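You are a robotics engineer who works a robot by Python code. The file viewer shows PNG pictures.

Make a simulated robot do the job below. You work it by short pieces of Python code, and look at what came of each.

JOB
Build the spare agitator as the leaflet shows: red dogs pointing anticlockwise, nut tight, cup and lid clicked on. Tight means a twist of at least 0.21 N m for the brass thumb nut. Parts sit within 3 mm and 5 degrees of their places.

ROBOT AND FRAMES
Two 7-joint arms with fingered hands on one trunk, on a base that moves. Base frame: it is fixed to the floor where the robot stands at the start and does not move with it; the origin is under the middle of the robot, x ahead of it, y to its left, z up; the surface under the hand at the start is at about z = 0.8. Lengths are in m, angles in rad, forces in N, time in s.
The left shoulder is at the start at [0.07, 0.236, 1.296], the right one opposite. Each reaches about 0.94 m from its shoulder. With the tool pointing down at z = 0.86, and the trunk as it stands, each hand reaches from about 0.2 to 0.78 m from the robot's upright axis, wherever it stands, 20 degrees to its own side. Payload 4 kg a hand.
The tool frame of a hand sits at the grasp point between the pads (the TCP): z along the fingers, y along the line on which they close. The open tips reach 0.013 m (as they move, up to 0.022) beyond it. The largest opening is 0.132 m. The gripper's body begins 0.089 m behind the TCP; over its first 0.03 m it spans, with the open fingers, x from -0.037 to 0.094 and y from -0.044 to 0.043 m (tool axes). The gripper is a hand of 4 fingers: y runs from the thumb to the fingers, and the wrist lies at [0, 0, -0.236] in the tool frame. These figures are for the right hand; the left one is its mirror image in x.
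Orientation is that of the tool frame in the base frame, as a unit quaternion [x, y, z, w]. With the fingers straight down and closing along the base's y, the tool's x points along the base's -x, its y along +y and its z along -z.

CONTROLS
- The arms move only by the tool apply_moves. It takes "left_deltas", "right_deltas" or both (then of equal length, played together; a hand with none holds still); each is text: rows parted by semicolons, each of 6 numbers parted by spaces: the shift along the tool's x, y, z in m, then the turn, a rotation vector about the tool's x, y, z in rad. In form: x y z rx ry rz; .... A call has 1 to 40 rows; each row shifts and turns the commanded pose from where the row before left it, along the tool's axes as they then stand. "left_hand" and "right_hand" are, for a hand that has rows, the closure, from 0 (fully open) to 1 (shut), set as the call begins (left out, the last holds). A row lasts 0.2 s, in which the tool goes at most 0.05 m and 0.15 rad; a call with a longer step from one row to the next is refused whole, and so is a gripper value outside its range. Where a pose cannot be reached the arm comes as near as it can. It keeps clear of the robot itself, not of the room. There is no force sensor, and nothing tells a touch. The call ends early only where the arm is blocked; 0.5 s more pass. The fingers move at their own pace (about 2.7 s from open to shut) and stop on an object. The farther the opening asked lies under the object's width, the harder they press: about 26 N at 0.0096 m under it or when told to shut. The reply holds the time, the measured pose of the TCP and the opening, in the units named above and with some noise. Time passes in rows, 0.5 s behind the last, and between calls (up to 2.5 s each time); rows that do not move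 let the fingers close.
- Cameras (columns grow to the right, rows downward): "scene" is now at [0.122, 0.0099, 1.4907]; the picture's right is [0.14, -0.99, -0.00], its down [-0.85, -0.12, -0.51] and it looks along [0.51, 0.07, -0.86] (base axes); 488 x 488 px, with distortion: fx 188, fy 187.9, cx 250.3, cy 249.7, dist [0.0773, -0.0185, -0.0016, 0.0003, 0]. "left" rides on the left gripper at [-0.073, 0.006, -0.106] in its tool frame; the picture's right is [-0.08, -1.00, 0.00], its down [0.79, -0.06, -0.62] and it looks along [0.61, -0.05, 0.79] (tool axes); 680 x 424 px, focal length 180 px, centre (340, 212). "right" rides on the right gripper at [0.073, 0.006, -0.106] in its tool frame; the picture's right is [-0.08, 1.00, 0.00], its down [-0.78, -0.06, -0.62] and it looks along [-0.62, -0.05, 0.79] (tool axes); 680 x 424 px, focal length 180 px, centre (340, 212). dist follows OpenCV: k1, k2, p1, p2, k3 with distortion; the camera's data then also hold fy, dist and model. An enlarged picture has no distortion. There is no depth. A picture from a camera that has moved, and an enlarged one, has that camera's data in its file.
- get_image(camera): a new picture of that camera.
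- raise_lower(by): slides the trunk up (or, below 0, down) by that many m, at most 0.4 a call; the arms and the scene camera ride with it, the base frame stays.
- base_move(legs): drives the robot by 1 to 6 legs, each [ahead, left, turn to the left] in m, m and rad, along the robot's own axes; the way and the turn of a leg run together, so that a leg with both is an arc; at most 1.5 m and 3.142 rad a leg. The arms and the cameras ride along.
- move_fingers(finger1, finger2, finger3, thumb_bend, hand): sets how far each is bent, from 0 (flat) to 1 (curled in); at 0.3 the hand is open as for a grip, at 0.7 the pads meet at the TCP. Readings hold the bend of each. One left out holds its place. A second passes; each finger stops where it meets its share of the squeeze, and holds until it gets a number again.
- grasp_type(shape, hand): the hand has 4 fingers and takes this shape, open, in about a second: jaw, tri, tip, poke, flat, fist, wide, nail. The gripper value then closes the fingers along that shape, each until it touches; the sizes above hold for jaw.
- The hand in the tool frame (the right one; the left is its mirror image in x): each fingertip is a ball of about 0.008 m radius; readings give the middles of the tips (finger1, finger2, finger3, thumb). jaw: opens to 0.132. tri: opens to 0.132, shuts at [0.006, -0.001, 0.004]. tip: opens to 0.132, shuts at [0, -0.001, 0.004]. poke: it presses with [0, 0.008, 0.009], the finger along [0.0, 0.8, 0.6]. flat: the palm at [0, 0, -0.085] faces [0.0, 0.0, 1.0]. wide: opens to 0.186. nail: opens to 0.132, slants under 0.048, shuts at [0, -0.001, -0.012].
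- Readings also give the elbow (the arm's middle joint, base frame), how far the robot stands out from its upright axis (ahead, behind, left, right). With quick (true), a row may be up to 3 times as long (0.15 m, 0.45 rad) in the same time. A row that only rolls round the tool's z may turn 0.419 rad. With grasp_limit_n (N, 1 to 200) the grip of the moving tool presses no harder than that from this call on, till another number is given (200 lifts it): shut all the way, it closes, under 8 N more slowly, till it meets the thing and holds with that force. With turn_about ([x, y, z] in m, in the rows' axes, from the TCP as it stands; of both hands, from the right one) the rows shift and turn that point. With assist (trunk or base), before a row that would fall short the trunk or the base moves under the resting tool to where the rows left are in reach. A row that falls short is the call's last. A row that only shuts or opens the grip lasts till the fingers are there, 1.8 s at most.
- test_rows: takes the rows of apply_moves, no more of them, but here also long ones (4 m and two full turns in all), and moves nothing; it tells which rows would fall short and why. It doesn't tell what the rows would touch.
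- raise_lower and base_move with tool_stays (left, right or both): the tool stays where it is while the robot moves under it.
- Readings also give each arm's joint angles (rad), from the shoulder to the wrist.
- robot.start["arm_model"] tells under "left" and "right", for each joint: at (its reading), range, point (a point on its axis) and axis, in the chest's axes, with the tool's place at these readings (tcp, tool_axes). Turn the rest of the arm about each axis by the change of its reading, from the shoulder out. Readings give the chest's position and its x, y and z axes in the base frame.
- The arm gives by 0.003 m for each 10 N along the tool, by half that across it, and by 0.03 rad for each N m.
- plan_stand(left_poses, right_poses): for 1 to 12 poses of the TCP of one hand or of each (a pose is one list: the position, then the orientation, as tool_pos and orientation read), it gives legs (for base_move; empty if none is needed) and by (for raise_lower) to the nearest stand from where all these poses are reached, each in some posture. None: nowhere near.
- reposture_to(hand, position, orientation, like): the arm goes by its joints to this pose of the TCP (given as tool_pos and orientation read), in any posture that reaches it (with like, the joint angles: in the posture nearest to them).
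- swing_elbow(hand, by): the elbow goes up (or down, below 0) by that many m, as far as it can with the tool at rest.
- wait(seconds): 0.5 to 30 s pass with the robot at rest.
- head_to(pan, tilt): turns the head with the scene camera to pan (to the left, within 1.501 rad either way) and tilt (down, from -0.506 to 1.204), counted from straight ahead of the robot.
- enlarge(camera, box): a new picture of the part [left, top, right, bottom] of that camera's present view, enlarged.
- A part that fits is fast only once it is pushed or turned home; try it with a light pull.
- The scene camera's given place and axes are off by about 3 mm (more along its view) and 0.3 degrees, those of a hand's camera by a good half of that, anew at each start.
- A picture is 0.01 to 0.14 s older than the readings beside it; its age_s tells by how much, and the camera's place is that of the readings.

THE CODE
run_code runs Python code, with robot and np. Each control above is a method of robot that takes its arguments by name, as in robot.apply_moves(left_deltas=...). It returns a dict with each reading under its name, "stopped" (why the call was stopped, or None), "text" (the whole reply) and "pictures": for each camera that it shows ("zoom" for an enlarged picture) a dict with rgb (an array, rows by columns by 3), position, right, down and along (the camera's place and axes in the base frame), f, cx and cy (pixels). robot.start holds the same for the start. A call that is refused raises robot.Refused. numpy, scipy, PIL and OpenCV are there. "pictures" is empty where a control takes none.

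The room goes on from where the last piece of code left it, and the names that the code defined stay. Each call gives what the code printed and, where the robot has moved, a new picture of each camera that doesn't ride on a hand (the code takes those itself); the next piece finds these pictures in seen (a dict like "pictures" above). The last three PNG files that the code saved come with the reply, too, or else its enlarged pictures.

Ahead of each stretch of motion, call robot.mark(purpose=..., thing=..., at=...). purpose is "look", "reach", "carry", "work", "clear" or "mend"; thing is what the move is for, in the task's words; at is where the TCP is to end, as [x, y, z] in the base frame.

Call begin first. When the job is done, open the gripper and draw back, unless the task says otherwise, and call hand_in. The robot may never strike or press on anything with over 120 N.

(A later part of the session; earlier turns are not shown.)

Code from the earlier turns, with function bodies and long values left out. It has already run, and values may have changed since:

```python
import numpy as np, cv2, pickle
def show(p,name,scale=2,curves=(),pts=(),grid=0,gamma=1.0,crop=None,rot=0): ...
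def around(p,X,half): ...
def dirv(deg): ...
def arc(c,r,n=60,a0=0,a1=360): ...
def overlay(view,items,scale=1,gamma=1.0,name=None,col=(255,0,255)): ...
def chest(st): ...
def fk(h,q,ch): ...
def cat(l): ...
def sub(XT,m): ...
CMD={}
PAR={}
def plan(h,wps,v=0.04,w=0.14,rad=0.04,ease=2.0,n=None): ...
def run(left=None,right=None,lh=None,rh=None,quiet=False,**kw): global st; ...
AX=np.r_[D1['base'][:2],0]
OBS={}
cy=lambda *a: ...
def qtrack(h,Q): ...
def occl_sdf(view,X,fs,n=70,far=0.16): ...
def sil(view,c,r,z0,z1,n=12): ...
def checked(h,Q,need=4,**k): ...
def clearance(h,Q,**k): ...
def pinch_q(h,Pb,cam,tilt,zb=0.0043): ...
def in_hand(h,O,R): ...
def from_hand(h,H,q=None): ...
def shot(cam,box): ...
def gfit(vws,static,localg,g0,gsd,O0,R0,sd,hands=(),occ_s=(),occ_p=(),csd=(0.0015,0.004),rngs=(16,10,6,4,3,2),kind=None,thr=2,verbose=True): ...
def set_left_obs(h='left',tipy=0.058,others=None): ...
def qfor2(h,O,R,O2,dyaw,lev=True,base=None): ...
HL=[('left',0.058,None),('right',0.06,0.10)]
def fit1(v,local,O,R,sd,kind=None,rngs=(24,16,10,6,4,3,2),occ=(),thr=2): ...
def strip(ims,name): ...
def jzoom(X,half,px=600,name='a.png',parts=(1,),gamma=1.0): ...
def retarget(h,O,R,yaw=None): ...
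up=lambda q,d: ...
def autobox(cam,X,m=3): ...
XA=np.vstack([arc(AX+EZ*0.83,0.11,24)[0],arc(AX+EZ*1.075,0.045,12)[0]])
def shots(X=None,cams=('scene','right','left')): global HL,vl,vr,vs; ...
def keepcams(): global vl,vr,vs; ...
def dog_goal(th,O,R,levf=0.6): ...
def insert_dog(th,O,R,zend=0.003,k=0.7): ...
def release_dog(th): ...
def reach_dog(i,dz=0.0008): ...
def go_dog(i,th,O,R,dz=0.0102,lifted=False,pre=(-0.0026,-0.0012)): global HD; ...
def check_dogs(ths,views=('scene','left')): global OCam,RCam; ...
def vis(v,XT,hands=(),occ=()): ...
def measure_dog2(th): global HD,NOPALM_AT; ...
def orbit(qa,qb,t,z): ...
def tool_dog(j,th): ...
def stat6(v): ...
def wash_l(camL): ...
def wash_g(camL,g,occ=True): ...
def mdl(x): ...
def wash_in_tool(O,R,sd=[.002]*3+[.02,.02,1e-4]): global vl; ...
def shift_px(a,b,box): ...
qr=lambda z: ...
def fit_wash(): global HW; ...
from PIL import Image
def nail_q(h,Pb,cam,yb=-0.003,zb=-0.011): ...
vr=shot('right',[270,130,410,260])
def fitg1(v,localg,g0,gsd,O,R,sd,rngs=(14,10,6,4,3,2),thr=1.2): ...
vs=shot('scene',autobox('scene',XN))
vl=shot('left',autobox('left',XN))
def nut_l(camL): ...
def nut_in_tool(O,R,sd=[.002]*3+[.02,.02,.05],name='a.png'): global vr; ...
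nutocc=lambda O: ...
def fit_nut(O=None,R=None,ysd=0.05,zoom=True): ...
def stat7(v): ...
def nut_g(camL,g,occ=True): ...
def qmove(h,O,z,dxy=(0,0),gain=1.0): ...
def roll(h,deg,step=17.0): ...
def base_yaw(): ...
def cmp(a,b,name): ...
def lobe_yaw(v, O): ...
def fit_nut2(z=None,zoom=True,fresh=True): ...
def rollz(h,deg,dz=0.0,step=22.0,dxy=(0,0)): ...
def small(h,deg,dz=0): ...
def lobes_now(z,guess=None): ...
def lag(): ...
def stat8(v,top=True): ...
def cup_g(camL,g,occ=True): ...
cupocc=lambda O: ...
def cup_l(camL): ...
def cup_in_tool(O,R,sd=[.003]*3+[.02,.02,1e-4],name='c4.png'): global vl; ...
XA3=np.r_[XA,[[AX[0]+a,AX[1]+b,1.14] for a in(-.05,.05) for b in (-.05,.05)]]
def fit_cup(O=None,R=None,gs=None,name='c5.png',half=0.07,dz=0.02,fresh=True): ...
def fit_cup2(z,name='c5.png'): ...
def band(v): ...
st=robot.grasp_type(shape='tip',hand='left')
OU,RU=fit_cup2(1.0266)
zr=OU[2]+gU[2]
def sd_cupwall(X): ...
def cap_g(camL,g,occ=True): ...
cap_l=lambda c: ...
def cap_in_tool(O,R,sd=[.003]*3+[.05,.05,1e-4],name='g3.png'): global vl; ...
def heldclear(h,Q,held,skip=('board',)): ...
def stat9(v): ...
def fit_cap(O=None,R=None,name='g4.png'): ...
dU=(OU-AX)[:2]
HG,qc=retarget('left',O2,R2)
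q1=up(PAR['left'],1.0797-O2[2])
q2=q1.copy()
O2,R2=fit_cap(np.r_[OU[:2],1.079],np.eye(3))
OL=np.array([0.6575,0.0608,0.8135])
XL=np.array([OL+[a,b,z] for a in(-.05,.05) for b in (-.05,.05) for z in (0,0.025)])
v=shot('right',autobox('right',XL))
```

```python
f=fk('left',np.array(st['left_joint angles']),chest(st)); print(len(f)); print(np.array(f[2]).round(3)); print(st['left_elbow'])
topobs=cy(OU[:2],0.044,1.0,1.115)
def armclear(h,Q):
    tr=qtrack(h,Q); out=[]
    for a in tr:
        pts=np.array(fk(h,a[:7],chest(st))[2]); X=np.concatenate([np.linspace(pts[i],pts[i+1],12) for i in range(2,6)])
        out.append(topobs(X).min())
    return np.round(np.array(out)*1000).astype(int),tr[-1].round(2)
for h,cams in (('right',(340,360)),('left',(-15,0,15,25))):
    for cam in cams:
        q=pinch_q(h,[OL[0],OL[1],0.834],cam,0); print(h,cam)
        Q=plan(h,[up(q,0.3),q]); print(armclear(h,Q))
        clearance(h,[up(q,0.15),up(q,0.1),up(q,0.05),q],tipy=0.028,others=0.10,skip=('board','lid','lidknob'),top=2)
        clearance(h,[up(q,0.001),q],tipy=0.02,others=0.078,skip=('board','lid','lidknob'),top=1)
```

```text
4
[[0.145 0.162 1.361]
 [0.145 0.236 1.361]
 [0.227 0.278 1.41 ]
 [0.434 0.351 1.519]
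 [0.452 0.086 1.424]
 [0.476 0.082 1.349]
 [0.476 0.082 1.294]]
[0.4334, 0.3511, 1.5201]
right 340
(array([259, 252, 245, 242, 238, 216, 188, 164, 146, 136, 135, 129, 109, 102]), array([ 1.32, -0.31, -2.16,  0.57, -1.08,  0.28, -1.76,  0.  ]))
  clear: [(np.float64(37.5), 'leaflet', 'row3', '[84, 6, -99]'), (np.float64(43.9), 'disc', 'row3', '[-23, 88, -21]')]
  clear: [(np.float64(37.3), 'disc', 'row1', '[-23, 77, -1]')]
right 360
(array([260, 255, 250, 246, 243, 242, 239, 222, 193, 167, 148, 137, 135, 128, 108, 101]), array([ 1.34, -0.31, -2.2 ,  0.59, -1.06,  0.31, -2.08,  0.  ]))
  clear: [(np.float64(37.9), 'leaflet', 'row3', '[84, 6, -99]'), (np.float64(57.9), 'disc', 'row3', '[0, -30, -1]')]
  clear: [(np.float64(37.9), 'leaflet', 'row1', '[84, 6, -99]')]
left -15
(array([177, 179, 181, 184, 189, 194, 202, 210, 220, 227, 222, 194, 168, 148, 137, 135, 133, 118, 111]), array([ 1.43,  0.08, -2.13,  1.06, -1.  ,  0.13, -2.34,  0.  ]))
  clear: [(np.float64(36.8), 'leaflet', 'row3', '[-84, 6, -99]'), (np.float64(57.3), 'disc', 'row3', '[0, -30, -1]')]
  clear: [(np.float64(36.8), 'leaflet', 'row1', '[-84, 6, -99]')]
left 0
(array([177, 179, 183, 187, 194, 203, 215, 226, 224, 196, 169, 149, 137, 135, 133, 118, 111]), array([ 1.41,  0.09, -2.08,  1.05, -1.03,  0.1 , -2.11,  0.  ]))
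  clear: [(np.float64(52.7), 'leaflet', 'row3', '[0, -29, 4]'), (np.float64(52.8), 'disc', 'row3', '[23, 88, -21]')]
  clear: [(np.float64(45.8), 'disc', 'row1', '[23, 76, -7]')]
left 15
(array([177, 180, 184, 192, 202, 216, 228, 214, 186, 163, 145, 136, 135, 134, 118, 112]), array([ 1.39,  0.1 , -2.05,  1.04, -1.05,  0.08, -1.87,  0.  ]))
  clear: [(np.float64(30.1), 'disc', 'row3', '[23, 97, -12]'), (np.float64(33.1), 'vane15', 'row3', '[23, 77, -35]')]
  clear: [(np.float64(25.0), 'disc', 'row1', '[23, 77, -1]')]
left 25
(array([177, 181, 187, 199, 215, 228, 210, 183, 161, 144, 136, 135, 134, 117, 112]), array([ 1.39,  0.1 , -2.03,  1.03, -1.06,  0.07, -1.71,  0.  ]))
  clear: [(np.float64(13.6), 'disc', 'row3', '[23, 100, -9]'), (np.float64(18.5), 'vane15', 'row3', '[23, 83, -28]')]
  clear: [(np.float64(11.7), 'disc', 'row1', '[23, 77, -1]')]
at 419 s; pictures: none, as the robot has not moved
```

```python
set_left_obs('right',0.031,0.10)
q0=PAR['left'].copy(); qK=pinch_q('left',[OL[0],OL[1],0.834],6,0)
qa=up(q0,0.045); qa[3]=62
qb=qK.copy(); qb[:4]=[0.61,0.085,1.15,30]
qc_=up(qK,0.16); qc_[:2]+=[-0.004,0.004]; qc_[3]=9
Q=plan('left',[qa,qb,qc_,up(qK,0.024)],v=0.036,rad=0.03); print(len(Q)); print(np.array(Q)[:,:4].round(3))
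clearance('left',[q0,Q[0],Q[1]],tipy=0.022,others=0.083,top=3)
checked('left',Q,need=1,tipy=0.022,others=0.083,top=3)
c=clearance('left',Q[1:],tipy=0.022,others=0.083,top=5); c2=clearance('left',Q[1:],tipy=0.022,others=0.10,top=2); print(armclear('left',Q))
```

```text
15
[[ 0.481  0.084  1.119 64.402]
 [ 0.486  0.084  1.145 61.319]
 [ 0.516  0.084  1.153 53.352]
 [ 0.548  0.084  1.152 45.354]
 [ 0.58   0.085  1.151 37.356]
 [ 0.609  0.083  1.138 29.383]
 [ 0.623  0.079  1.106 23.982]
 [ 0.633  0.075  1.072 19.328]
 [ 0.643  0.071  1.037 14.673]
 [ 0.652  0.067  1.003 10.45 ]
 [ 0.656  0.065  0.967  8.382]
 [ 0.657  0.064  0.931  7.583]
 [ 0.658  0.062  0.895  6.791]
 [ 0.659  0.062  0.869  6.198]
 [ 0.659  0.061  0.86   6.   ]]
  clear: [(np.float64(1.1), 'pcup', 'row0', '[0, 31, -5]'), (np.float64(1.8), 'pcap', 'row0', '[0, -23, 4]'), (np.float64(7.9), 'pin', 'row0', '[0, -23, 4]')]
  clear: [(np.float64(3.4), 'pcap', 'row0', '[0, -23, 4]'), (np.float64(6.9), 'pcup', 'row0', '[0, 26, 0]'), (np.float64(13.6), 'lidknob', 'row14', '[0, -23, 4]')]
  clear: [(np.float64(13.6), 'lidknob', 'row13', '[0, -23, 4]'), (np.float64(22.0), 'pcup', 'row0', '[0, -23, 4]'), (np.float64(24.3), 'pcap', 'row0', '[0, 22, 5]'), (np.float64(25.1), 'lid', 'row13', '[0, -23, 4]'), (np.float64(36.0), 'pin', 'row0', '[0, 22, 5]')]
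  clear: [(np.float64(13.6), 'lidknob', 'row13', '[0, -23, 4]'), (np.float64(22.0), 'pcup', 'row0', '[0, -23, 4]')]
(array([185, 211, 220, 220, 225, 222, 198, 175, 157, 145, 136, 133, 134, 133, 128]), array([ 1.46,  0.11, -2.07,  1.11, -1.05,  0.11, -1.97,  0.  ]))
at 419 s; pictures: scene
```

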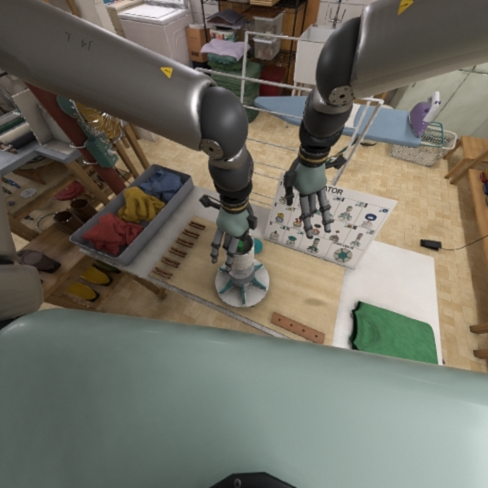

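```python
robot.mark(purpose='reach',thing='teal lid',at=[float(OL[0]),float(OL[1]),0.838])
run(left=Q); print(st['left_fingertips'])
def lid_g(camL,g,occ=True):
    rd,t,hk,rk=g; v=dict(position=camL); nd=np.degrees(np.arctan2(camL[1],camL[0]))
    # origin: underside of the disc
    l=[arc([0,0,t],rd-0.0004,80,nd+80,nd+280),arc([0,0,0.0002],rd,50,nd-70,nd+70),arc([0,0,t+hk],rk-0.0012,24,nd+100,nd+260),arc([0,0,t],rk,16,nd-70,nd+70),sil(v,np.zeros(3),rk,t+0.002,t+hk-0.003,6)]
    XT=cat(l)
    if not occ: return XT,None
    return XT,~occl_sdf(v,XT[0],[cy([0,0],rk-0.0005,0,t+hk-0.001)],far=0.07)
gD=np.array([0.0435,0.003,0.013,0.012]); OD=OL+[0,0,0.006]
shots(np.r_[XL,XA3])
O,R,g=gfit([vs,vr,vl],stat9,lid_g,gD,[.001,.001,.002,.001],OD,np.eye(3),[.003,.003,.002,.002,.002,1e-4],hands=HL,occ_s=[cy(OU[:2],0.011,1.0785,1.111)],occ_p=[cupocc(OU)],rngs=(30,20,14,10,6,4,3,2),thr=1.2)
print(O); jzoom(O+[0,0,0.006],0.055,620,parts=(1,),name='d1.png')
O2,R2=fit_cap(np.r_[OU[:2],1.079],np.eye(3))
```

```text
left t 422.5 pos [0.6572 0.0597 0.8598] err mm [-1.7 -1.7  0.2] mrad [4.2 2.2 3.3] grip 0.0264 q [ 1.52  0.09 -2.19  1.18 -0.97  0.17 -1.88] chest z 1.3614
[[-0.0233, 0.1032, -0.0115], [0.0001, 0.021, 0.005], [0.0237, 0.1033, -0.012], [-0.0005, -0.023, 0.0032]]
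  n 946 of 2109 med|e| 0.20 inl 0.97
  part d mm [0.26 0.93 1.2 ] mrad [-0.1  0.1  0. ] sd [0.09 0.12 0.37 1.75 1.8  0.1 ]
  cam scene [ 1.2 -0.8 -0.8 -0.3 -1.7 -3.1]
  cam right [-1.  -0.6 -0.9 -1.8 -1.7  1.3]
  cam left [-0.2 -0.4 -0.2  7.   1.3 -9.4]
  g mm [43.65  2.59 13.64 11.92] sd [0.08 0.43 0.21 0.05]
[0.6578 0.0617 0.8207]
  n 962 of 1944 med|e| 0.18 inl 0.94
  part d mm [ 0.16 -0.04 -0.49] mrad [23.8  6.9  0. ] sd [0.16 0.16 0.1  5.66 5.98 0.1 ]
  cam scene [-0.  -1.2 -0.7 -1.3  0.6  0.9]
  cam right [-1.1 -0.6 -0.9 -1.8 -1.3  1.1]
  cam left [-0.4 -0.2 -0.4  8.4  2.1 -9.6]
  g mm [10.76 32.1  22.33] sd [0.01 0.01 0.01]
cap vs cup [   0.16   -0.04 1078.51] [ 0.007 -0.024  1.   ]
Traceback (most recent call last):
  File "code240", line 14, in <module>
    O2,R2=fit_cap(np.r_[OU[:2],1.079],np.eye(3))
          ~~~~~~~^^^^^^^^^^^^^^^^^^^^^^^^^^^^^^^
  File "code233", line 31, in fit_cap
    print('cap vs cup',((O2-OU*[1,1,0])*1000).round(2),R2[:,2].round(3)); jzoom(O2+[0,0,0.005],0.05,620,parts=(0,1),gamma=0.9,name=name); return O2,R2
                                                                          ~~~~~^^^^^^^^^^^^^^^^^^^^^^^^^^^^^^^^^^^^^^^^^^^^^^^^^^^^^^^^^
  File "code104", line 22, in jzoom
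    c=around(v,X,half); im=overlay(c,[XT[p] for p in parts],scale=px/c['rgb'].shape[1],gamma=gamma)
                           ~~~~~~~^^^^^^^^^^^^^^^^^^^^^^^^^^^^^^^^^^^^^^^^^^^^^^^^^^^^^^^^^^^^^^^^^
ValueError: height and width must be > 0
at 423 s; pictures: scene, d1.png
```

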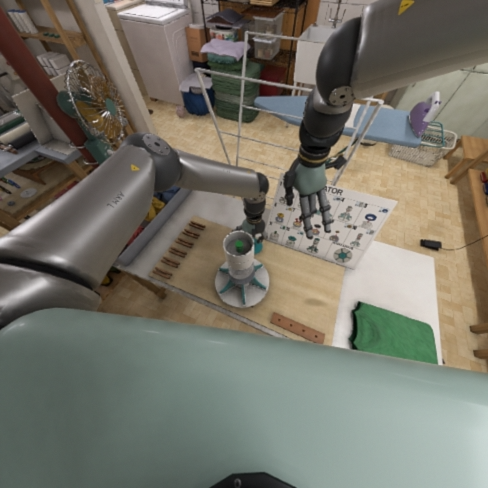

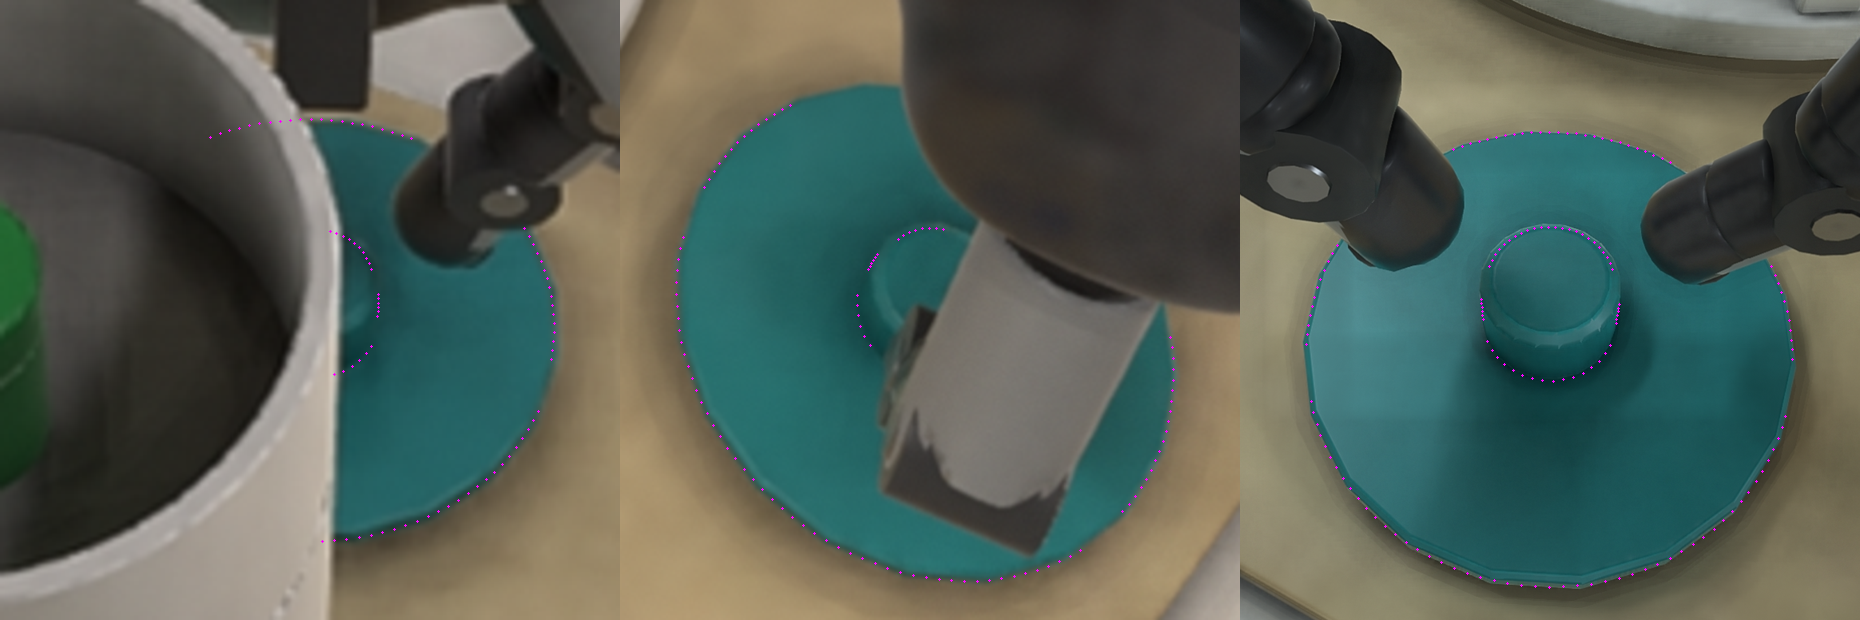

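```python
gD=g.copy(); OD=O.copy()
def lid_l(c):
    L,m=lid_g(c,gD); return sub(L,m)
def lid_in_tool(O,R,sd=[.003]*3+[.05,.05,1e-4],name='d2.png'):
    global vl
    vl=shot('left',[255,125,425,285]); O,R=fit1(vl,lid_l,O,R,sd,thr=1.2,rngs=(20,14,10,6,4,3,2)); H=in_hand('left',O,R)
    print('lid in tool: disc top',((H[0]+H[1][:,2]*gD[1])*1000).round(2),'knob top',((H[0]+H[1][:,2]*(gD[1]+gD[2]))*1000).round(2),'up',H[1][:,2].round(3)); overlay(vl,[fit1.m],scale=0.9,gamma=0.7).rotate(180).save(name); return O,R
O,R=lid_in_tool(OD,np.eye(3),sd=[.003,.003,.002,.004,.004,1e-4])
H=in_hand('left',O,R); top=H[0]+H[1][:,2]*gD[1]
d=CMD['left'][1]@(top-np.array([0,0.0,0.0143])); print(d)
q0=PAR['left'].copy(); qa=q0.copy(); qa[:3]+=d
run(left=[up(qa,-d[2]*0.85),up(qa,-d[2]*0.55),up(qa,-d[2]*0.2),qa],lh=0.73); print(st['left_fingertips'])
O,R=lid_in_tool(O,R,sd=[.003,.003,.002,.004,.004,1e-4])
```

```text
n 57 of 131 med|e| 0.35 inl 0.84
  d mm [-1.45 -0.53  1.08] mrad [-1.  -2.4  0. ]
lid in tool: disc top [ 1.14  0.52 37.93] knob top [ 1.18  0.54 24.29] up [ 0.002  0.001 -1.   ]
[-0.0011  0.0004 -0.0236]
left t 423.8 pos [0.6566 0.0606 0.8366] err mm [-1.2 -1.2  0.6] mrad [4.2 2.2 3.3] grip 0.0356 q [ 1.48  0.07 -2.21  1.13 -0.94  0.16 -1.89] chest z 1.3613
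[[-0.0233, 0.1032, -0.0115], [-0.0001, 0.0262, 0.0047], [0.0237, 0.1033, -0.012], [-0.0001, -0.0282, 0.0036]]
  n 67 of 151 med|e| 0.45 inl 0.76
  d mm [ 1.   -0.38 -0.15] mrad [-0.7 -2.1  0. ]
lid in tool: disc top [-0.81 -0.46 14.45] knob top [-0.75 -0.43  0.8 ] up [ 0.004  0.002 -1.   ]
at 424 s; pictures: scene, d2.png
```

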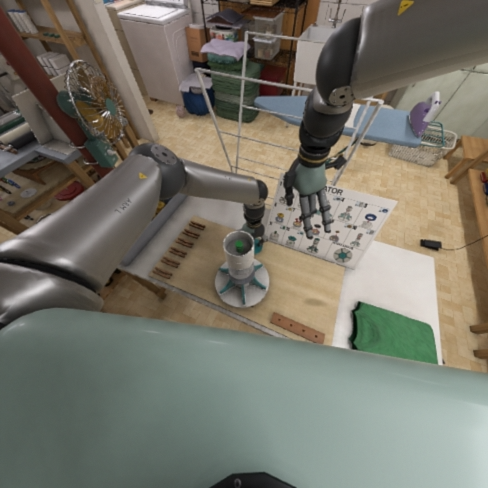

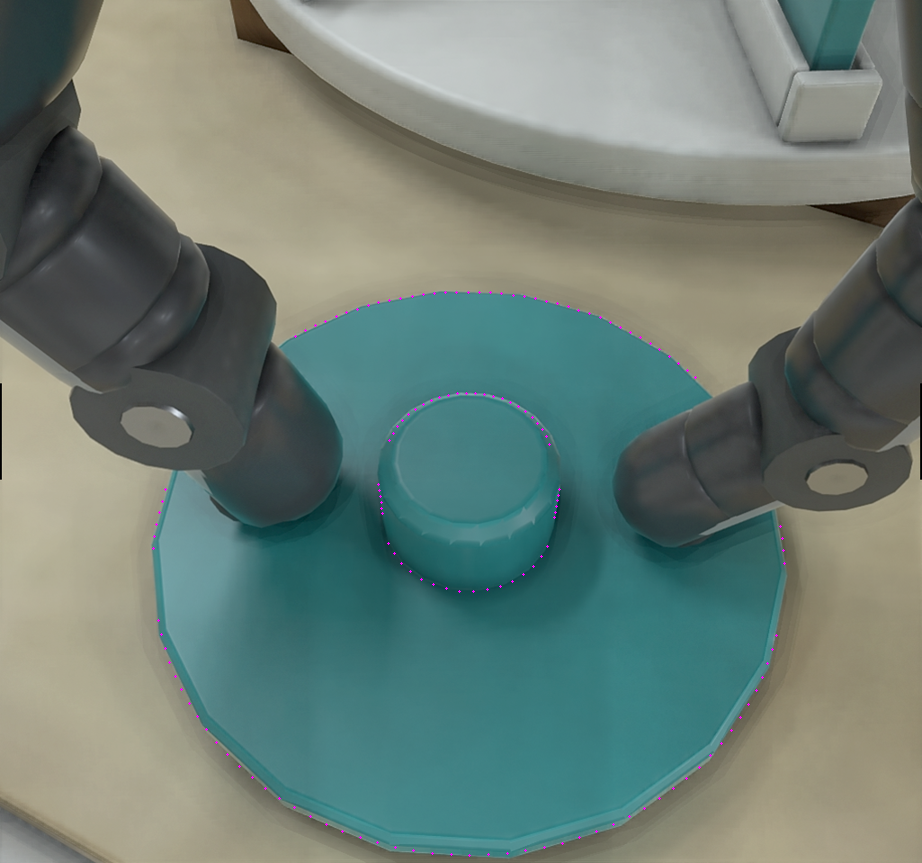

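```python
d=CMD['left'][1]@np.array([-0.0008,-0.0006,0.0004]); qa=PAR['left'].copy(); qa[:3]+=d
run(left=[qa]*4,lh=1.0,grasp_limit_n=10)
print(st['left_fingertips'])
O,R=lid_in_tool(O,R)
```

```text
left t 425.1 pos [0.6571 0.0612 0.8371] err mm [-1.6 -0.1  1.5] mrad [4.2 2.2 3.3] grip 0.0199 q [ 1.48  0.07 -2.21  1.12 -0.94  0.16 -1.89] chest z 1.3613
[[-0.0235, 0.0967, -0.0077], [-0.0008, 0.0165, 0.0044], [0.0238, 0.0973, -0.0077], [-0.0004, -0.0192, 0.0032]]
  n 67 of 136 med|e| 0.41 inl 0.87
  d mm [ 0.1   0.33 -0.58] mrad [-9.4  6.5 -0. ]
lid in tool: disc top [-0.16  0.48 14.63] knob top [-0.21  0.63  0.99] up [-0.003  0.011 -1.   ]
at 425 s; pictures: scene, d2.png
```

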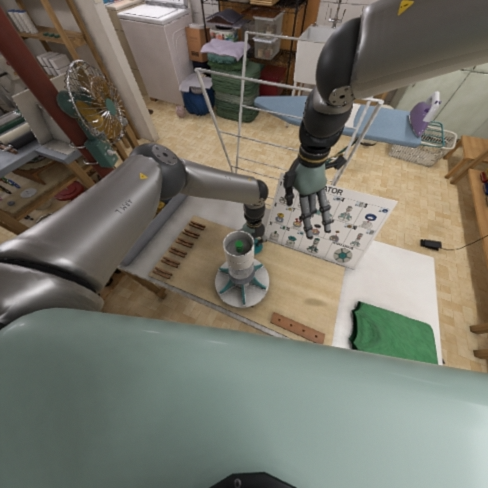

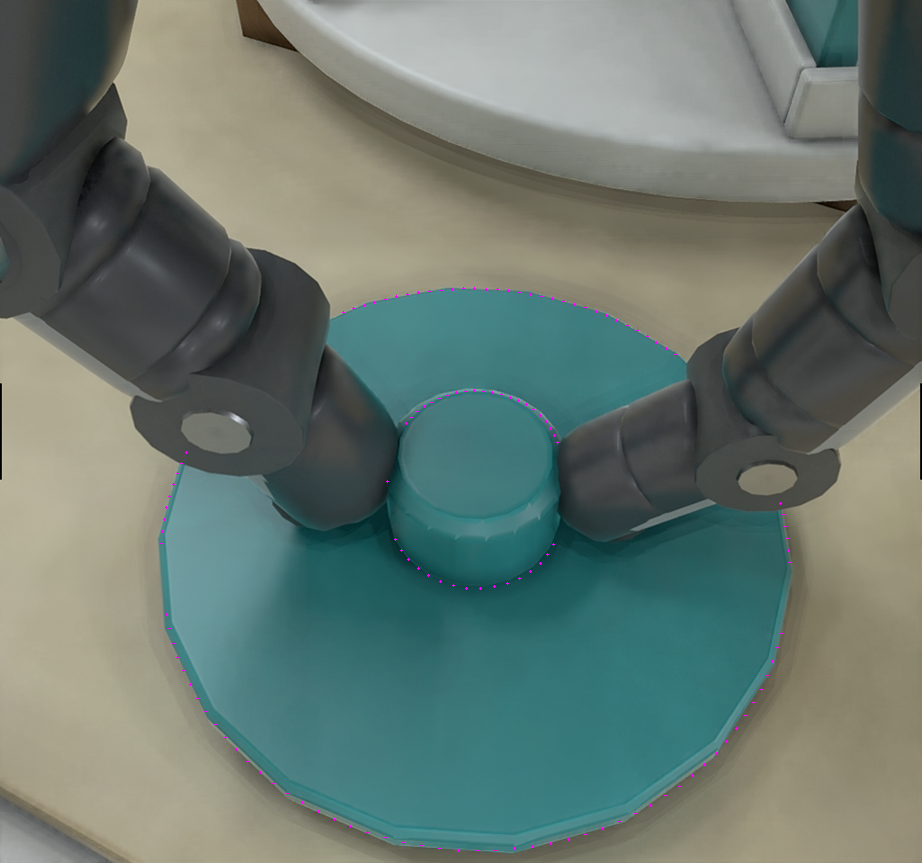

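```python
HD=in_hand('left',O,R); vlA=vl
for k in ('lid','lidknob'): OBS.pop(k,None)
robot.mark(purpose='carry',thing='teal lid',at=[float(OU[0]),float(OU[1]),1.131])
q0=PAR['left'].copy()
run(left=[up(q0,z) for z in (0.003,0.009,0.017,0.025)]); print(st['left_fingertips'])
O,R=lid_in_tool(*from_hand('left',HD)); cmp(vlA,vl,'').rotate(180).save('d3.png')
```

```text
left t 426.4 pos [0.6576 0.0605 0.8617] err mm [-1.1 -0.8  1.1] mrad [ 4.4 -1.8  5.4] grip 0.0199 q [ 1.52  0.09 -2.18  1.18 -0.97  0.17 -1.87] chest z 1.3613
[[-0.0234, 0.0889, -0.0006], [-0.0008, 0.0165, 0.0044], [0.0227, 0.0842, 0.0018], [-0.0004, -0.0192, 0.0032]]
  n 53 of 137 med|e| 0.13 inl 0.92
  d mm [-0.31 -0.25  0.16] mrad [10.5 -8.8  0. ]
lid in tool: disc top [ 0.19  0.24 14.47] knob top [0.29 0.26 0.83] up [ 0.007  0.001 -1.   ]
at 426 s; pictures: scene, d2.png, d3.png
```

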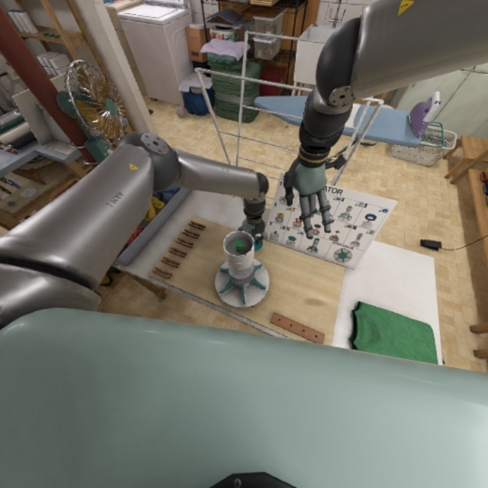

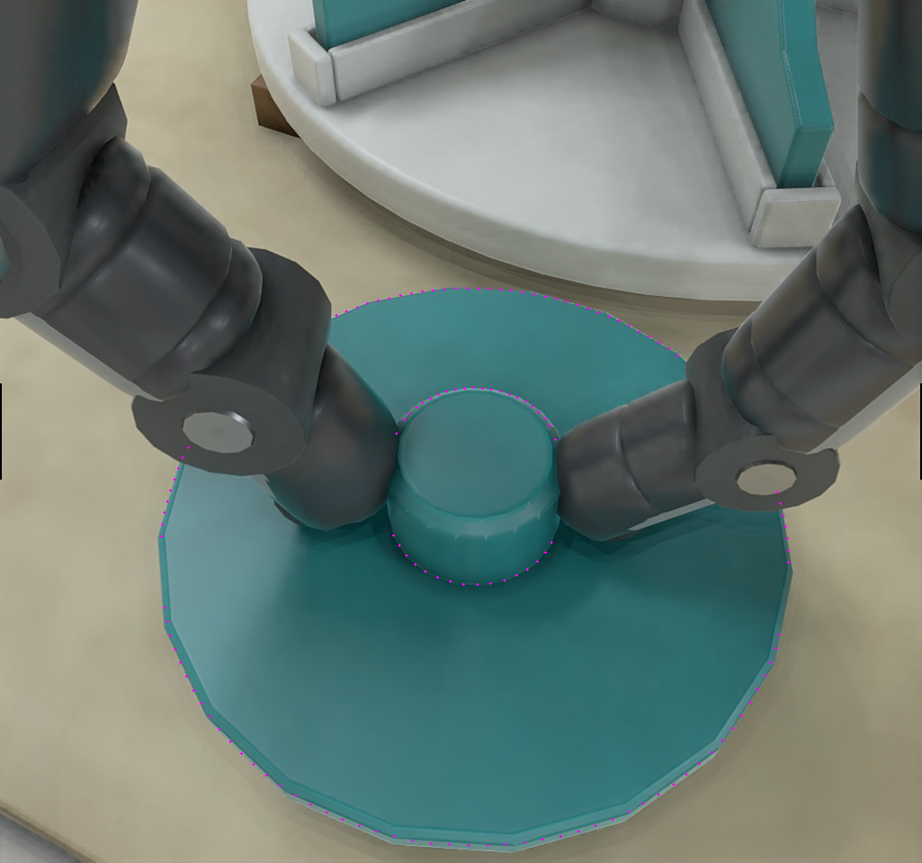

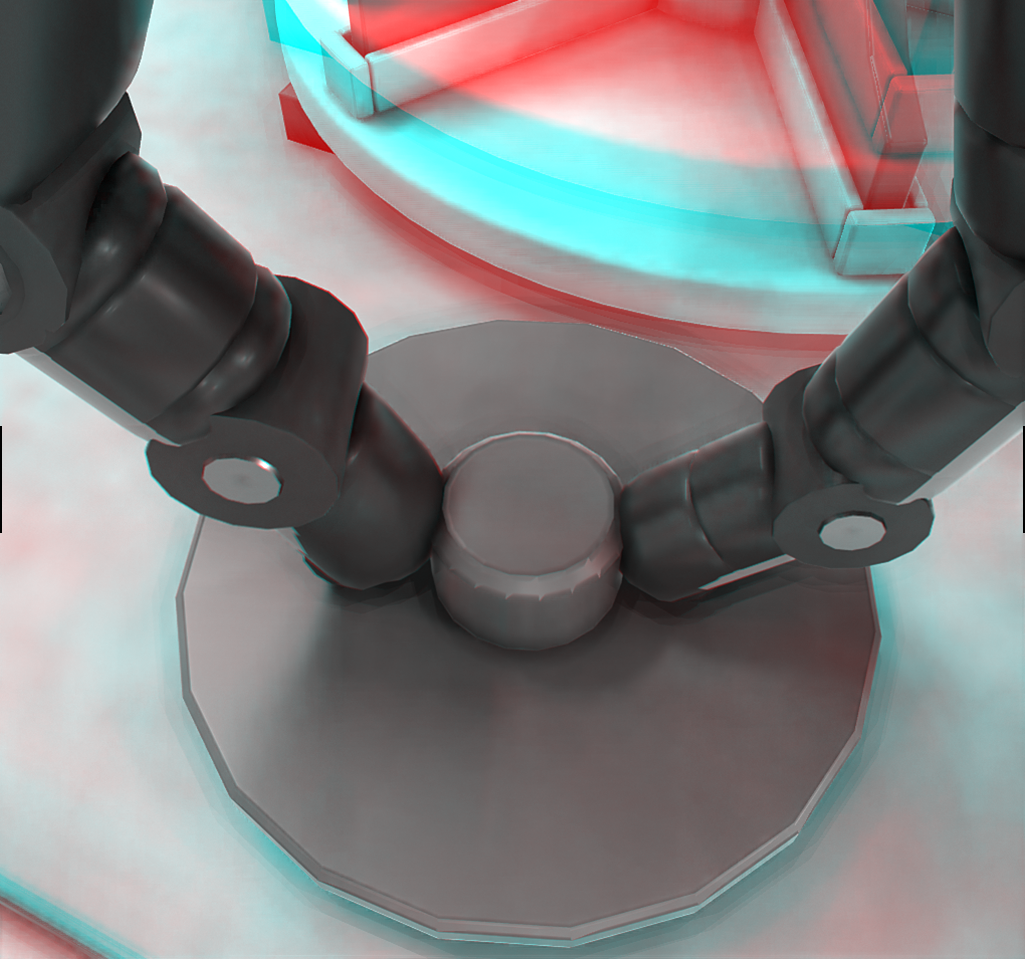

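```python
HD=in_hand('left',O,R)
qT=qfor2('left',O,R,[OU[0],OU[1],zr+0.007+0.005],0); print(qT,zr)
qa=qT.copy(); qa[:3]=[0.635,0.066,1.08]; qb=qT.copy(); qb[:3]=[0.595,0.071,1.165]; qc_=up(qT,0.018); qc_[0]+=0.012
Q=plan('left',[qa,qb,qc_,qT],v=0.023,ease=3,rad=0.03); print(len(Q))
ang=np.linspace(0,2*np.pi,36,endpoint=False)
held=np.concatenate([np.c_[r*np.cos(ang),r*np.sin(ang),np.full(36,z)] for r,z in ((0.0437,0.017),(0.040,0.0245))])
hc=heldclear('left',Q,held); checked('left',Q,need=10,tipy=0.018,others=0.078,top=4); print(armclear('left',Q)[0].min())
assert heldclear('left',Q[:-2],held)>0.008
run(left=Q); print(st['left_fingertips'])
XA4=np.r_[XA,[[AX[0]+a,AX[1]+b,1.15] for a in(-.05,.05) for b in (-.05,.05)]]
def stat10(v):
    S=stat9(v); r=np.linalg.norm(S[0][:,:2]-OU[:2],axis=1); return sub(S,(S[0][:,2]<1.02)|(r>0.042))
def fit_lid(O=None,R=None,gs=None,name='d4.png',cams=None,sd=[.003]*3+[.04,.04,1e-4]):
    shots(XA4)
    if O is None: O,R=from_hand('left',HD)
    vw=[vs,vr,vl] if cams is None else [dict(scene=vs,right=vr,left=vl)[c] for c in cams]
    O2,R2,g=gfit(vw,stat10,lid_g,gD,[1e-5]*4 if gs is None else gs,O,R,sd,hands=HL,occ_s=[cy(O[:2],0.0445,O[2]-0.0005,O[2]+0.004),cy(O[:2],0.040,O[2]-0.007,O[2])],rngs=(24,16,10,6,4,3,2),thr=1.3); keepcams()
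    print('lid vs cup rim',((O2-np.r_[OU[:2],zr])*1000).round(2),R2[:,2].round(3)); jzoom(O2,0.055,620,parts=(0,1),gamma=0.8,name=name); return (O2,R2) if gs is None else (O2,R2,g)
O2,R2,g=fit_lid(gs=[2e-4,5e-4,5e-4,1e-4])
```

```text
[ 0.4813  0.0827  1.1405  6.      0.      0.0005  0.0008 -0.    ] 1.1141593343641236
22
[(28, 'disc'), (32, 'disc'), (43, 'disc'), (56, 'vane15'), (71, 'vane15'), (78, 'grey'), (77, 'flight'), (76, 'flight'), (74, 'pcup'), (71, 'pcup'), (67, 'pcup'), (60, 'pcup'), (51, 'pcup'), (42, 'pcup'), (36, 'pcup'), (29, 'pcup'), (26, 'pcup'), (25, 'pcup'), (22, 'pcup'), (15, 'pcup'), (7, 'pcup')] (np.float64(0.0043324536900120475), 'pcup')
  clear: [(np.float64(19.9), 'pcap', 'row21', '[0, -19, 4]'), (np.float64(23.1), 'pcup', 'row21', '[0, -19, 4]'), (np.float64(31.6), 'pin', 'row21', '[0, -19, 4]'), (np.float64(33.7), 'otherhand', 'row12', '[26, -30, -135]')]
127
[(28, 'disc'), (32, 'disc'), (43, 'disc'), (56, 'vane15'), (71, 'vane15'), (78, 'grey'), (77, 'flight'), (76, 'flight'), (74, 'pcup'), (71, 'pcup'), (67, 'pcup'), (60, 'pcup'), (51, 'pcup'), (42, 'pcup'), (36, 'pcup'), (29, 'pcup'), (26, 'pcup'), (25, 'pcup'), (22, 'pcup')] (np.float64(0.01514603584641909), 'pcup')
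left t 431.1 pos [0.4807 0.0803 1.1407] err mm [-0.6 -2.4  0.2] mrad [ 1.5 -0.7 -2.7] grip 0.0199 q [ 2.15  0.43 -1.9   2.19 -1.21  0.38 -1.3 ] chest z 1.3613
[[-0.0234, 0.0889, -0.0006], [-0.0008, 0.0165, 0.0044], [0.0227, 0.0842, 0.0018], [-0.0004, -0.0192, 0.0032]]
  n 1039 of 2158 med|e| 0.22 inl 0.92
  part d mm [ 1.44 -1.61 -1.91] mrad [ 1.2  7.5 -0. ] sd [0.06 0.05 0.14 2.08 2.01 0.1 ]
  cam scene [ 0.2 -0.6  0.1 -0.8 -0.1  0.6]
  cam right [-1.5  0.1  1.6  0.5  0.   1.5]
  cam left [ 1.6 -1.1 -0.2  2.7  1.5 -3. ]
  g mm [43.84  3.11 13.72 11.85] sd [0.06 0.2  0.14 0.05]
lid vs cup rim [ 1.42 -1.61 10.08] [ 0.007 -0.001  1.   ]
at 431 s; pictures: scene, d4.png
```

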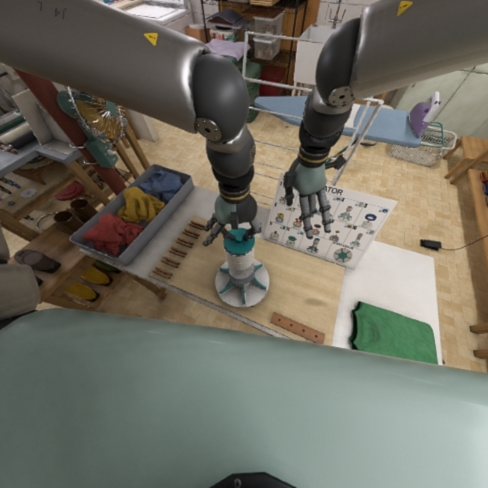

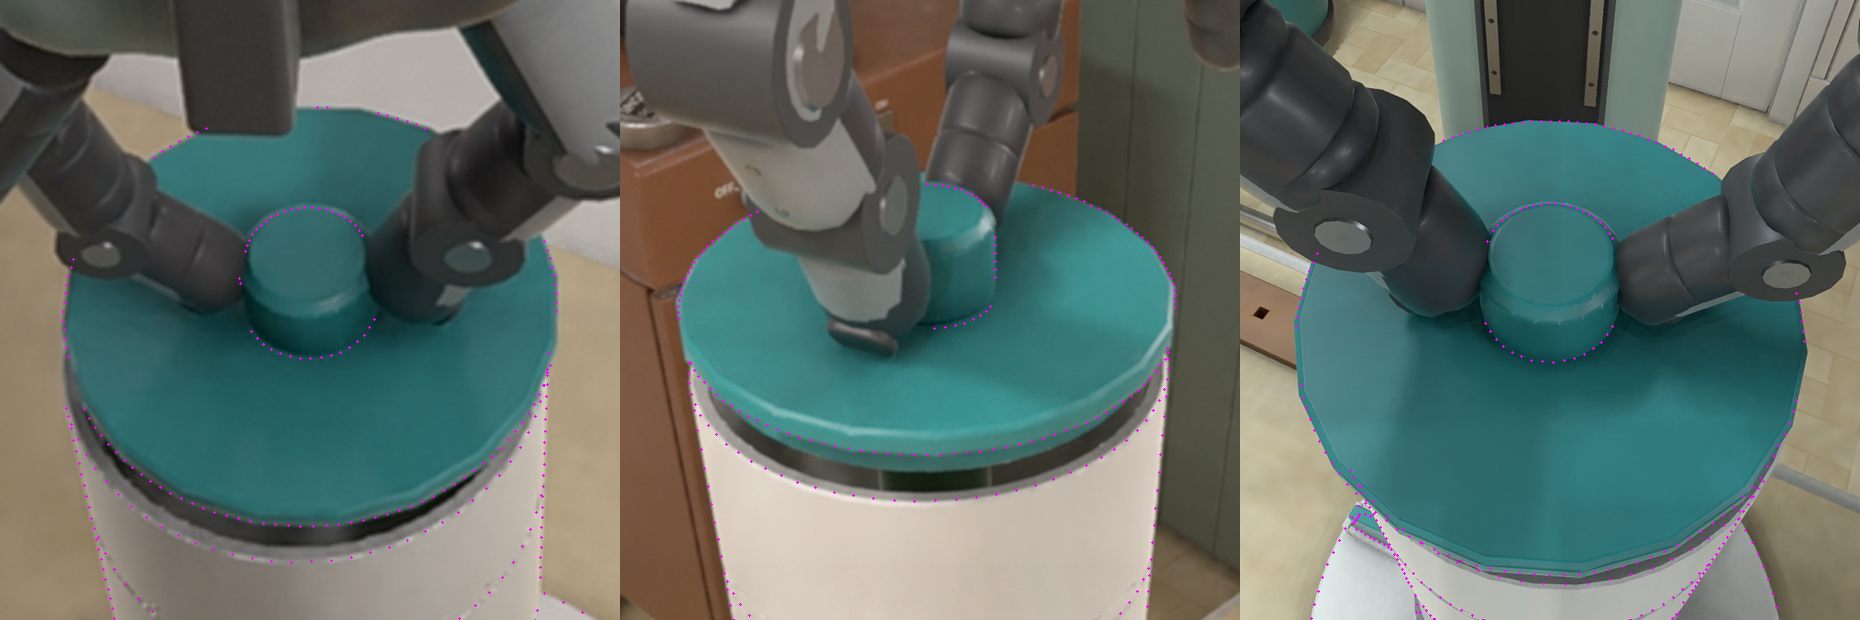

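```python
gD=g.copy(); HD,qc=retarget('left',O2,R2)
run(left=[qc(zr+0.0085,dU),qc(zr+0.007,dU)])
O2,R2=fit_lid()
```

```text
left t 432.0 pos [0.4781 0.0825 1.1381] err mm [-1.6 -1.9  0.7] mrad [ 3.   0.8 -2.7] grip 0.0199 q [ 2.14  0.44 -1.9   2.2  -1.21  0.37 -1.29] chest z 1.3613
  n 1044 of 2148 med|e| 0.25 inl 0.93
  part d mm [-0.36 -0.04  0.59] mrad [1.1 1.9 0. ] sd [0.05 0.06 0.09 1.59 1.51 0.1 ]
  cam scene [ 0.2  0.5  0.1  1.  -0.6 -1.1]
  cam right [-1.5  0.3  1.5  0.6 -0.1  1.2]
  cam left [ 1.8 -0.5 -0.4  2.3  0.  -4.2]
  g mm [43.84  3.11 13.72 11.85] sd [0.01 0.01 0.01 0.01]
lid vs cup rim [-0.34 -0.04  7.6 ] [ 0.002 -0.001  1.   ]
at 432 s; pictures: scene, d4.png
```

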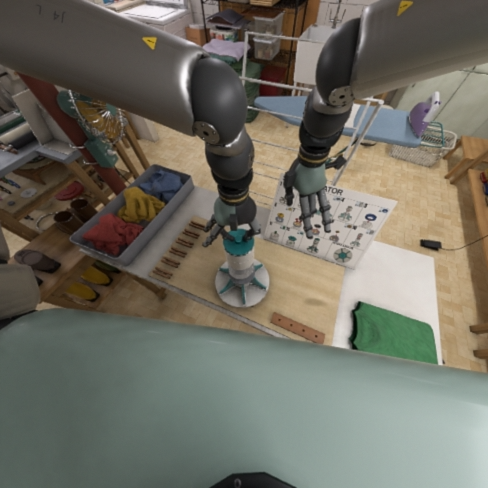

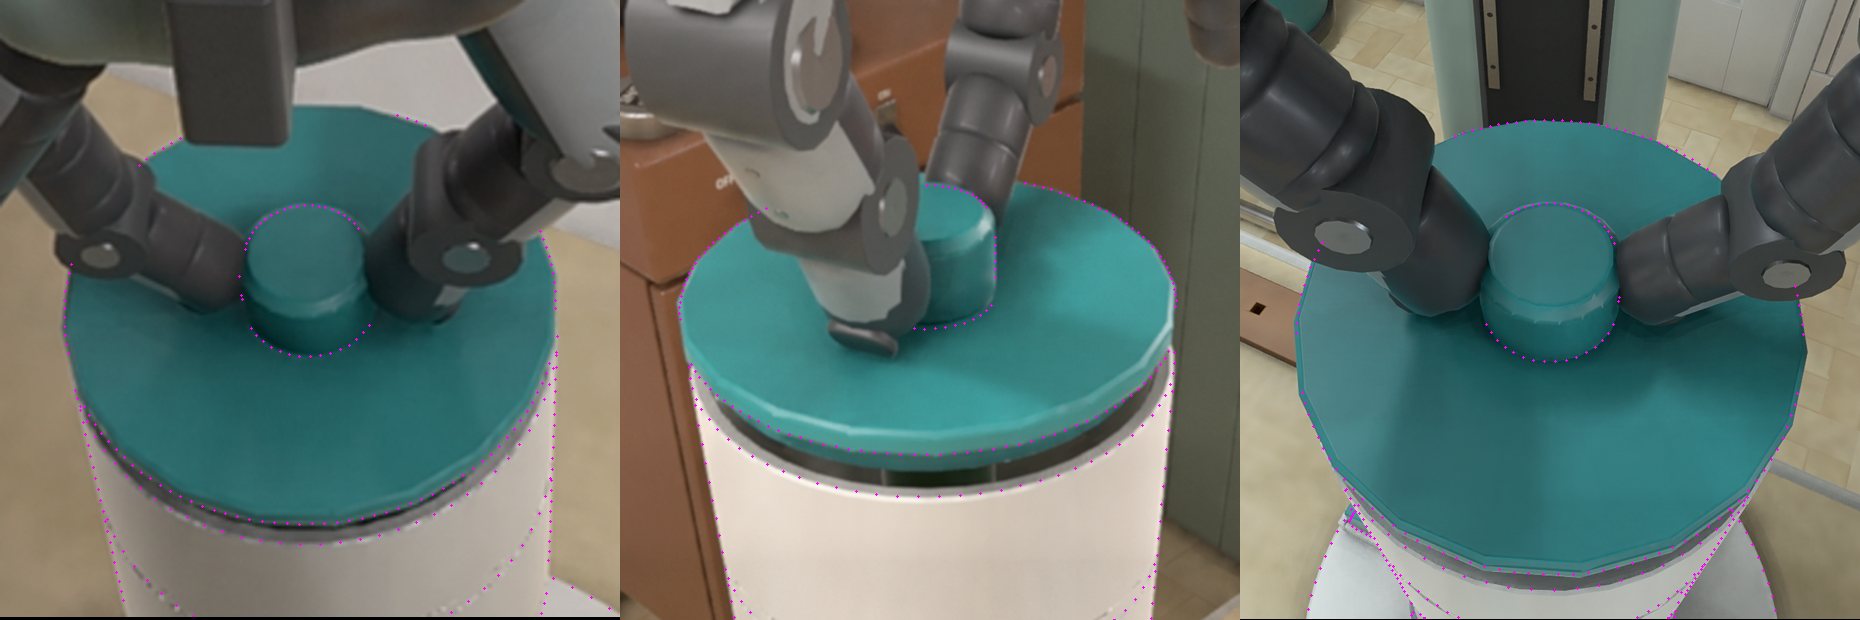

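```python
HD,qc=retarget('left',O2,R2)
run(left=[qc(zr+z,dU) for z in (0.0055,0.003,0.001)])
O2,R2=fit_lid(); print(st['left_fingertips']); _=lid_in_tool(*from_hand('left',HD))
```

```text
left t 432.9 pos [0.4777 0.0822 1.1317] err mm [-2.3 -2.2  0.9] mrad [ 4.2  2.7 -2.7] grip 0.0199 q [ 2.13  0.44 -1.9   2.2  -1.21  0.35 -1.29] chest z 1.3613
  n 987 of 2120 med|e| 0.19 inl 0.92
  part d mm [ 0.03  0.23 -0.62] mrad [17.7  9.5  0. ] sd [0.05 0.06 0.09 1.54 1.64 0.1 ]
  cam scene [ 0.6  0.2  0.7  0.1 -0.8  0.5]
  cam right [-1.5  0.3  1.8  0.9  0.   1.4]
  cam left [ 1.5 -0.8  0.3  2.2 -1.2 -5.2]
  g mm [43.84  3.11 13.72 11.85] sd [0.01 0.01 0.01 0.01]
lid vs cup rim [0.03 0.23 0.38] [ 0.01  -0.018  1.   ]
[[-0.0234, 0.0889, -0.0006], [-0.0008, 0.0165, 0.0044], [0.0227, 0.0842, 0.0018], [-0.0004, -0.0192, 0.0032]]
  n 53 of 130 med|e| 0.23 inl 0.89
  d mm [-0.88  1.54  0.45] mrad [-5.8 -1.8 -0. ]
lid in tool: disc top [-0.03  0.11 14.81] knob top [-0.04  0.17  1.09] up [-0.001  0.004 -1.   ]
at 433 s; pictures: scene, d4.png, d2.png
```

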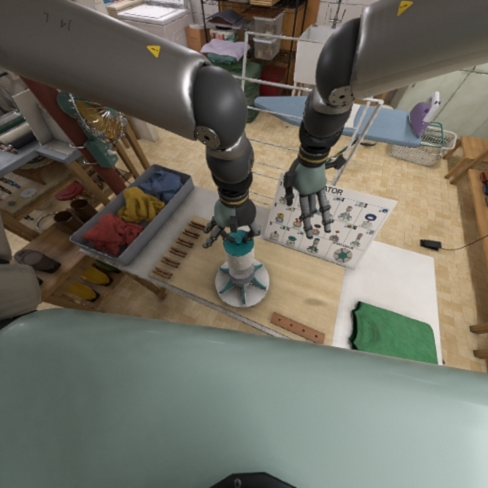

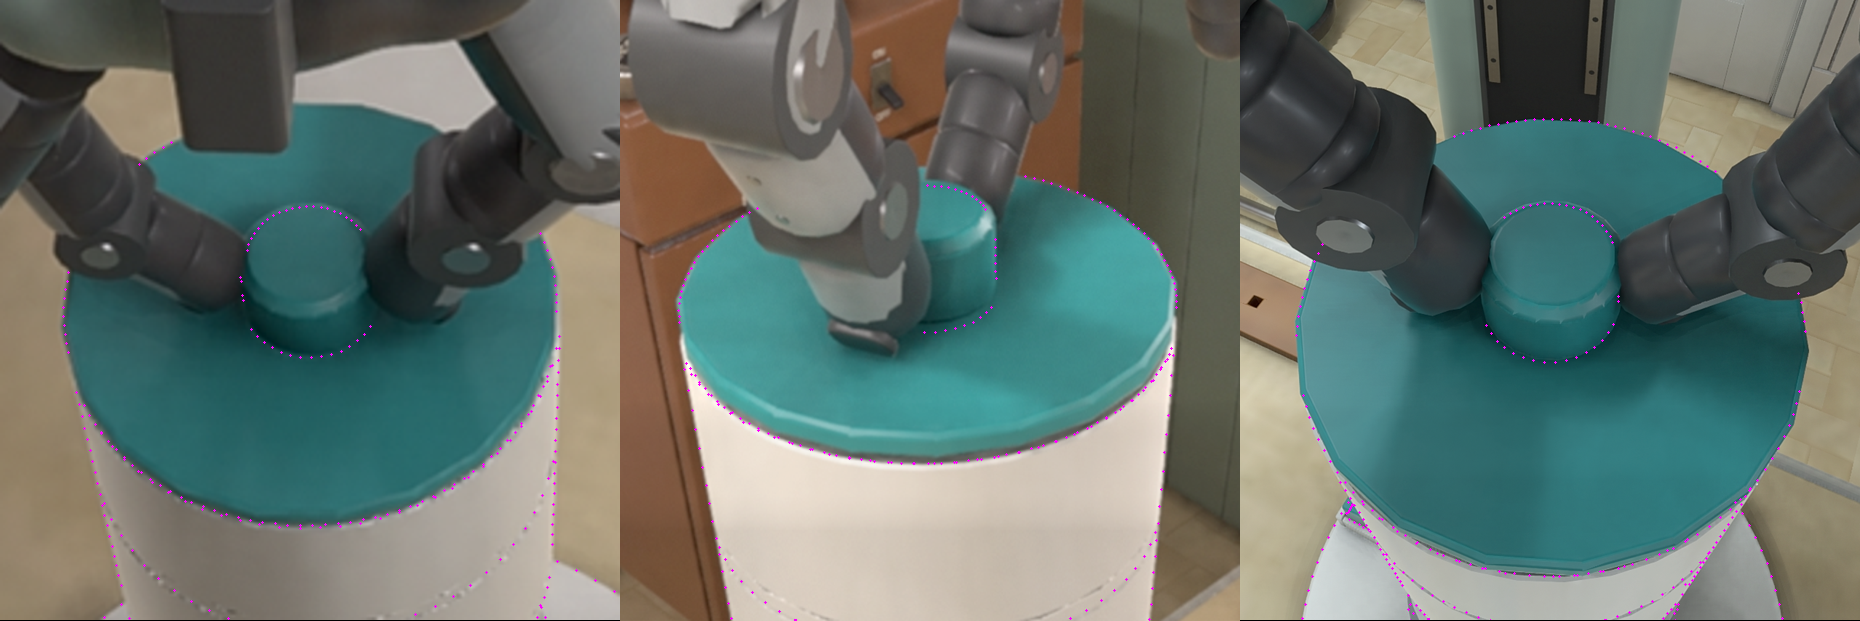

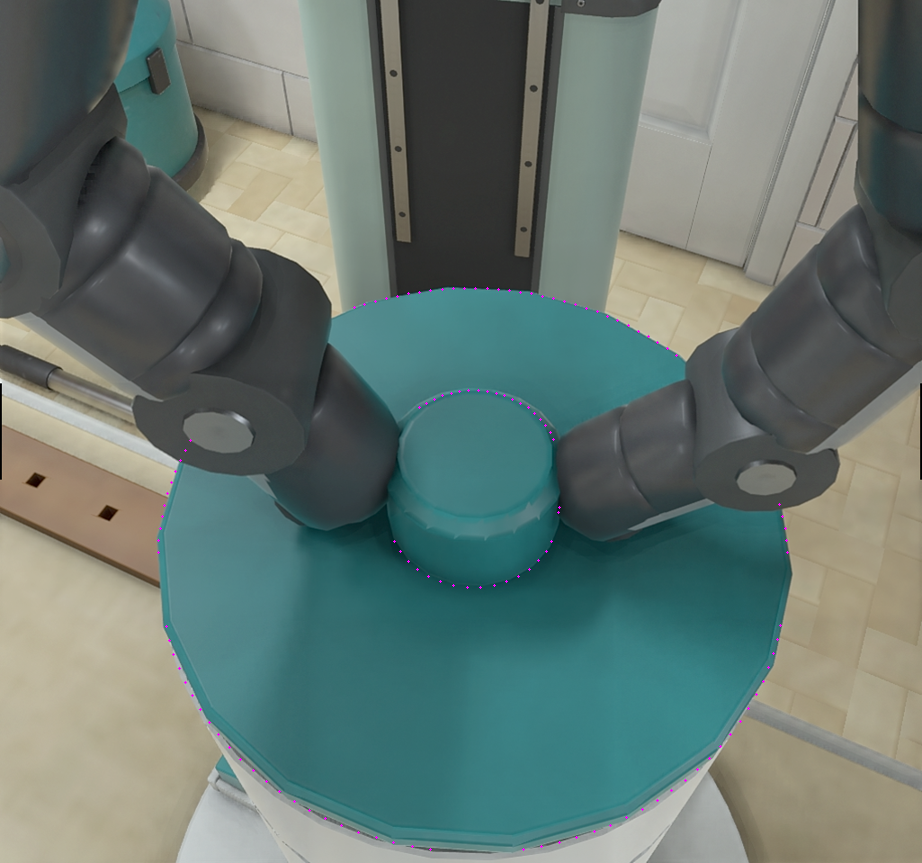

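```python
robot.mark(purpose='work',thing='teal lid',at=[float(OU[0]),float(OU[1]),1.130])
BX=[310,215,390,295]
def snap(): return shot('right',BX)
def edgeview(v):
    c=around(v,np.r_[OU[:2]+dirv(305)[:2]*0.044,zr],0.018); return Image.fromarray(np.asarray(c['rgb']).astype(np.uint8)).rotate(180).resize((600,600),Image.LANCZOS)
wA=snap()
run(left=[qc(zr+z,dU) for z in (-0.001,-0.003,-0.005)]); print(st['left_fingertips'])
wB=snap()
strip([edgeview(wA),edgeview(wB)],'d5.png'); cmp(wA,wB,'').rotate(180).resize((1000,1000),Image.LANCZOS).save('d6.png')
_=lid_in_tool(*from_hand('left',HD))
```

```text
left t 433.7 pos [0.4781 0.0823 1.1309] err mm [-1.9 -2.1  6.1] mrad [ 2.3  0.6 -2.7] grip 0.0206 q [ 2.13  0.43 -1.91  2.2  -1.2   0.34 -1.29] chest z 1.3613
[[-0.0234, 0.0889, -0.0006], [-0.0008, 0.0165, 0.0044], [0.0227, 0.0842, 0.0018], [-0.0004, -0.0192, 0.0032]]
  n 65 of 130 med|e| 0.22 inl 0.89
  d mm [-1.47  1.74  0.26] mrad [-6.2  5.   0. ]
lid in tool: disc top [ 0.51  0.38 14.99] knob top [0.4  0.43 1.27] up [-0.008  0.004 -1.   ]
at 434 s; pictures: scene, d5.png, d6.png, d2.png
```

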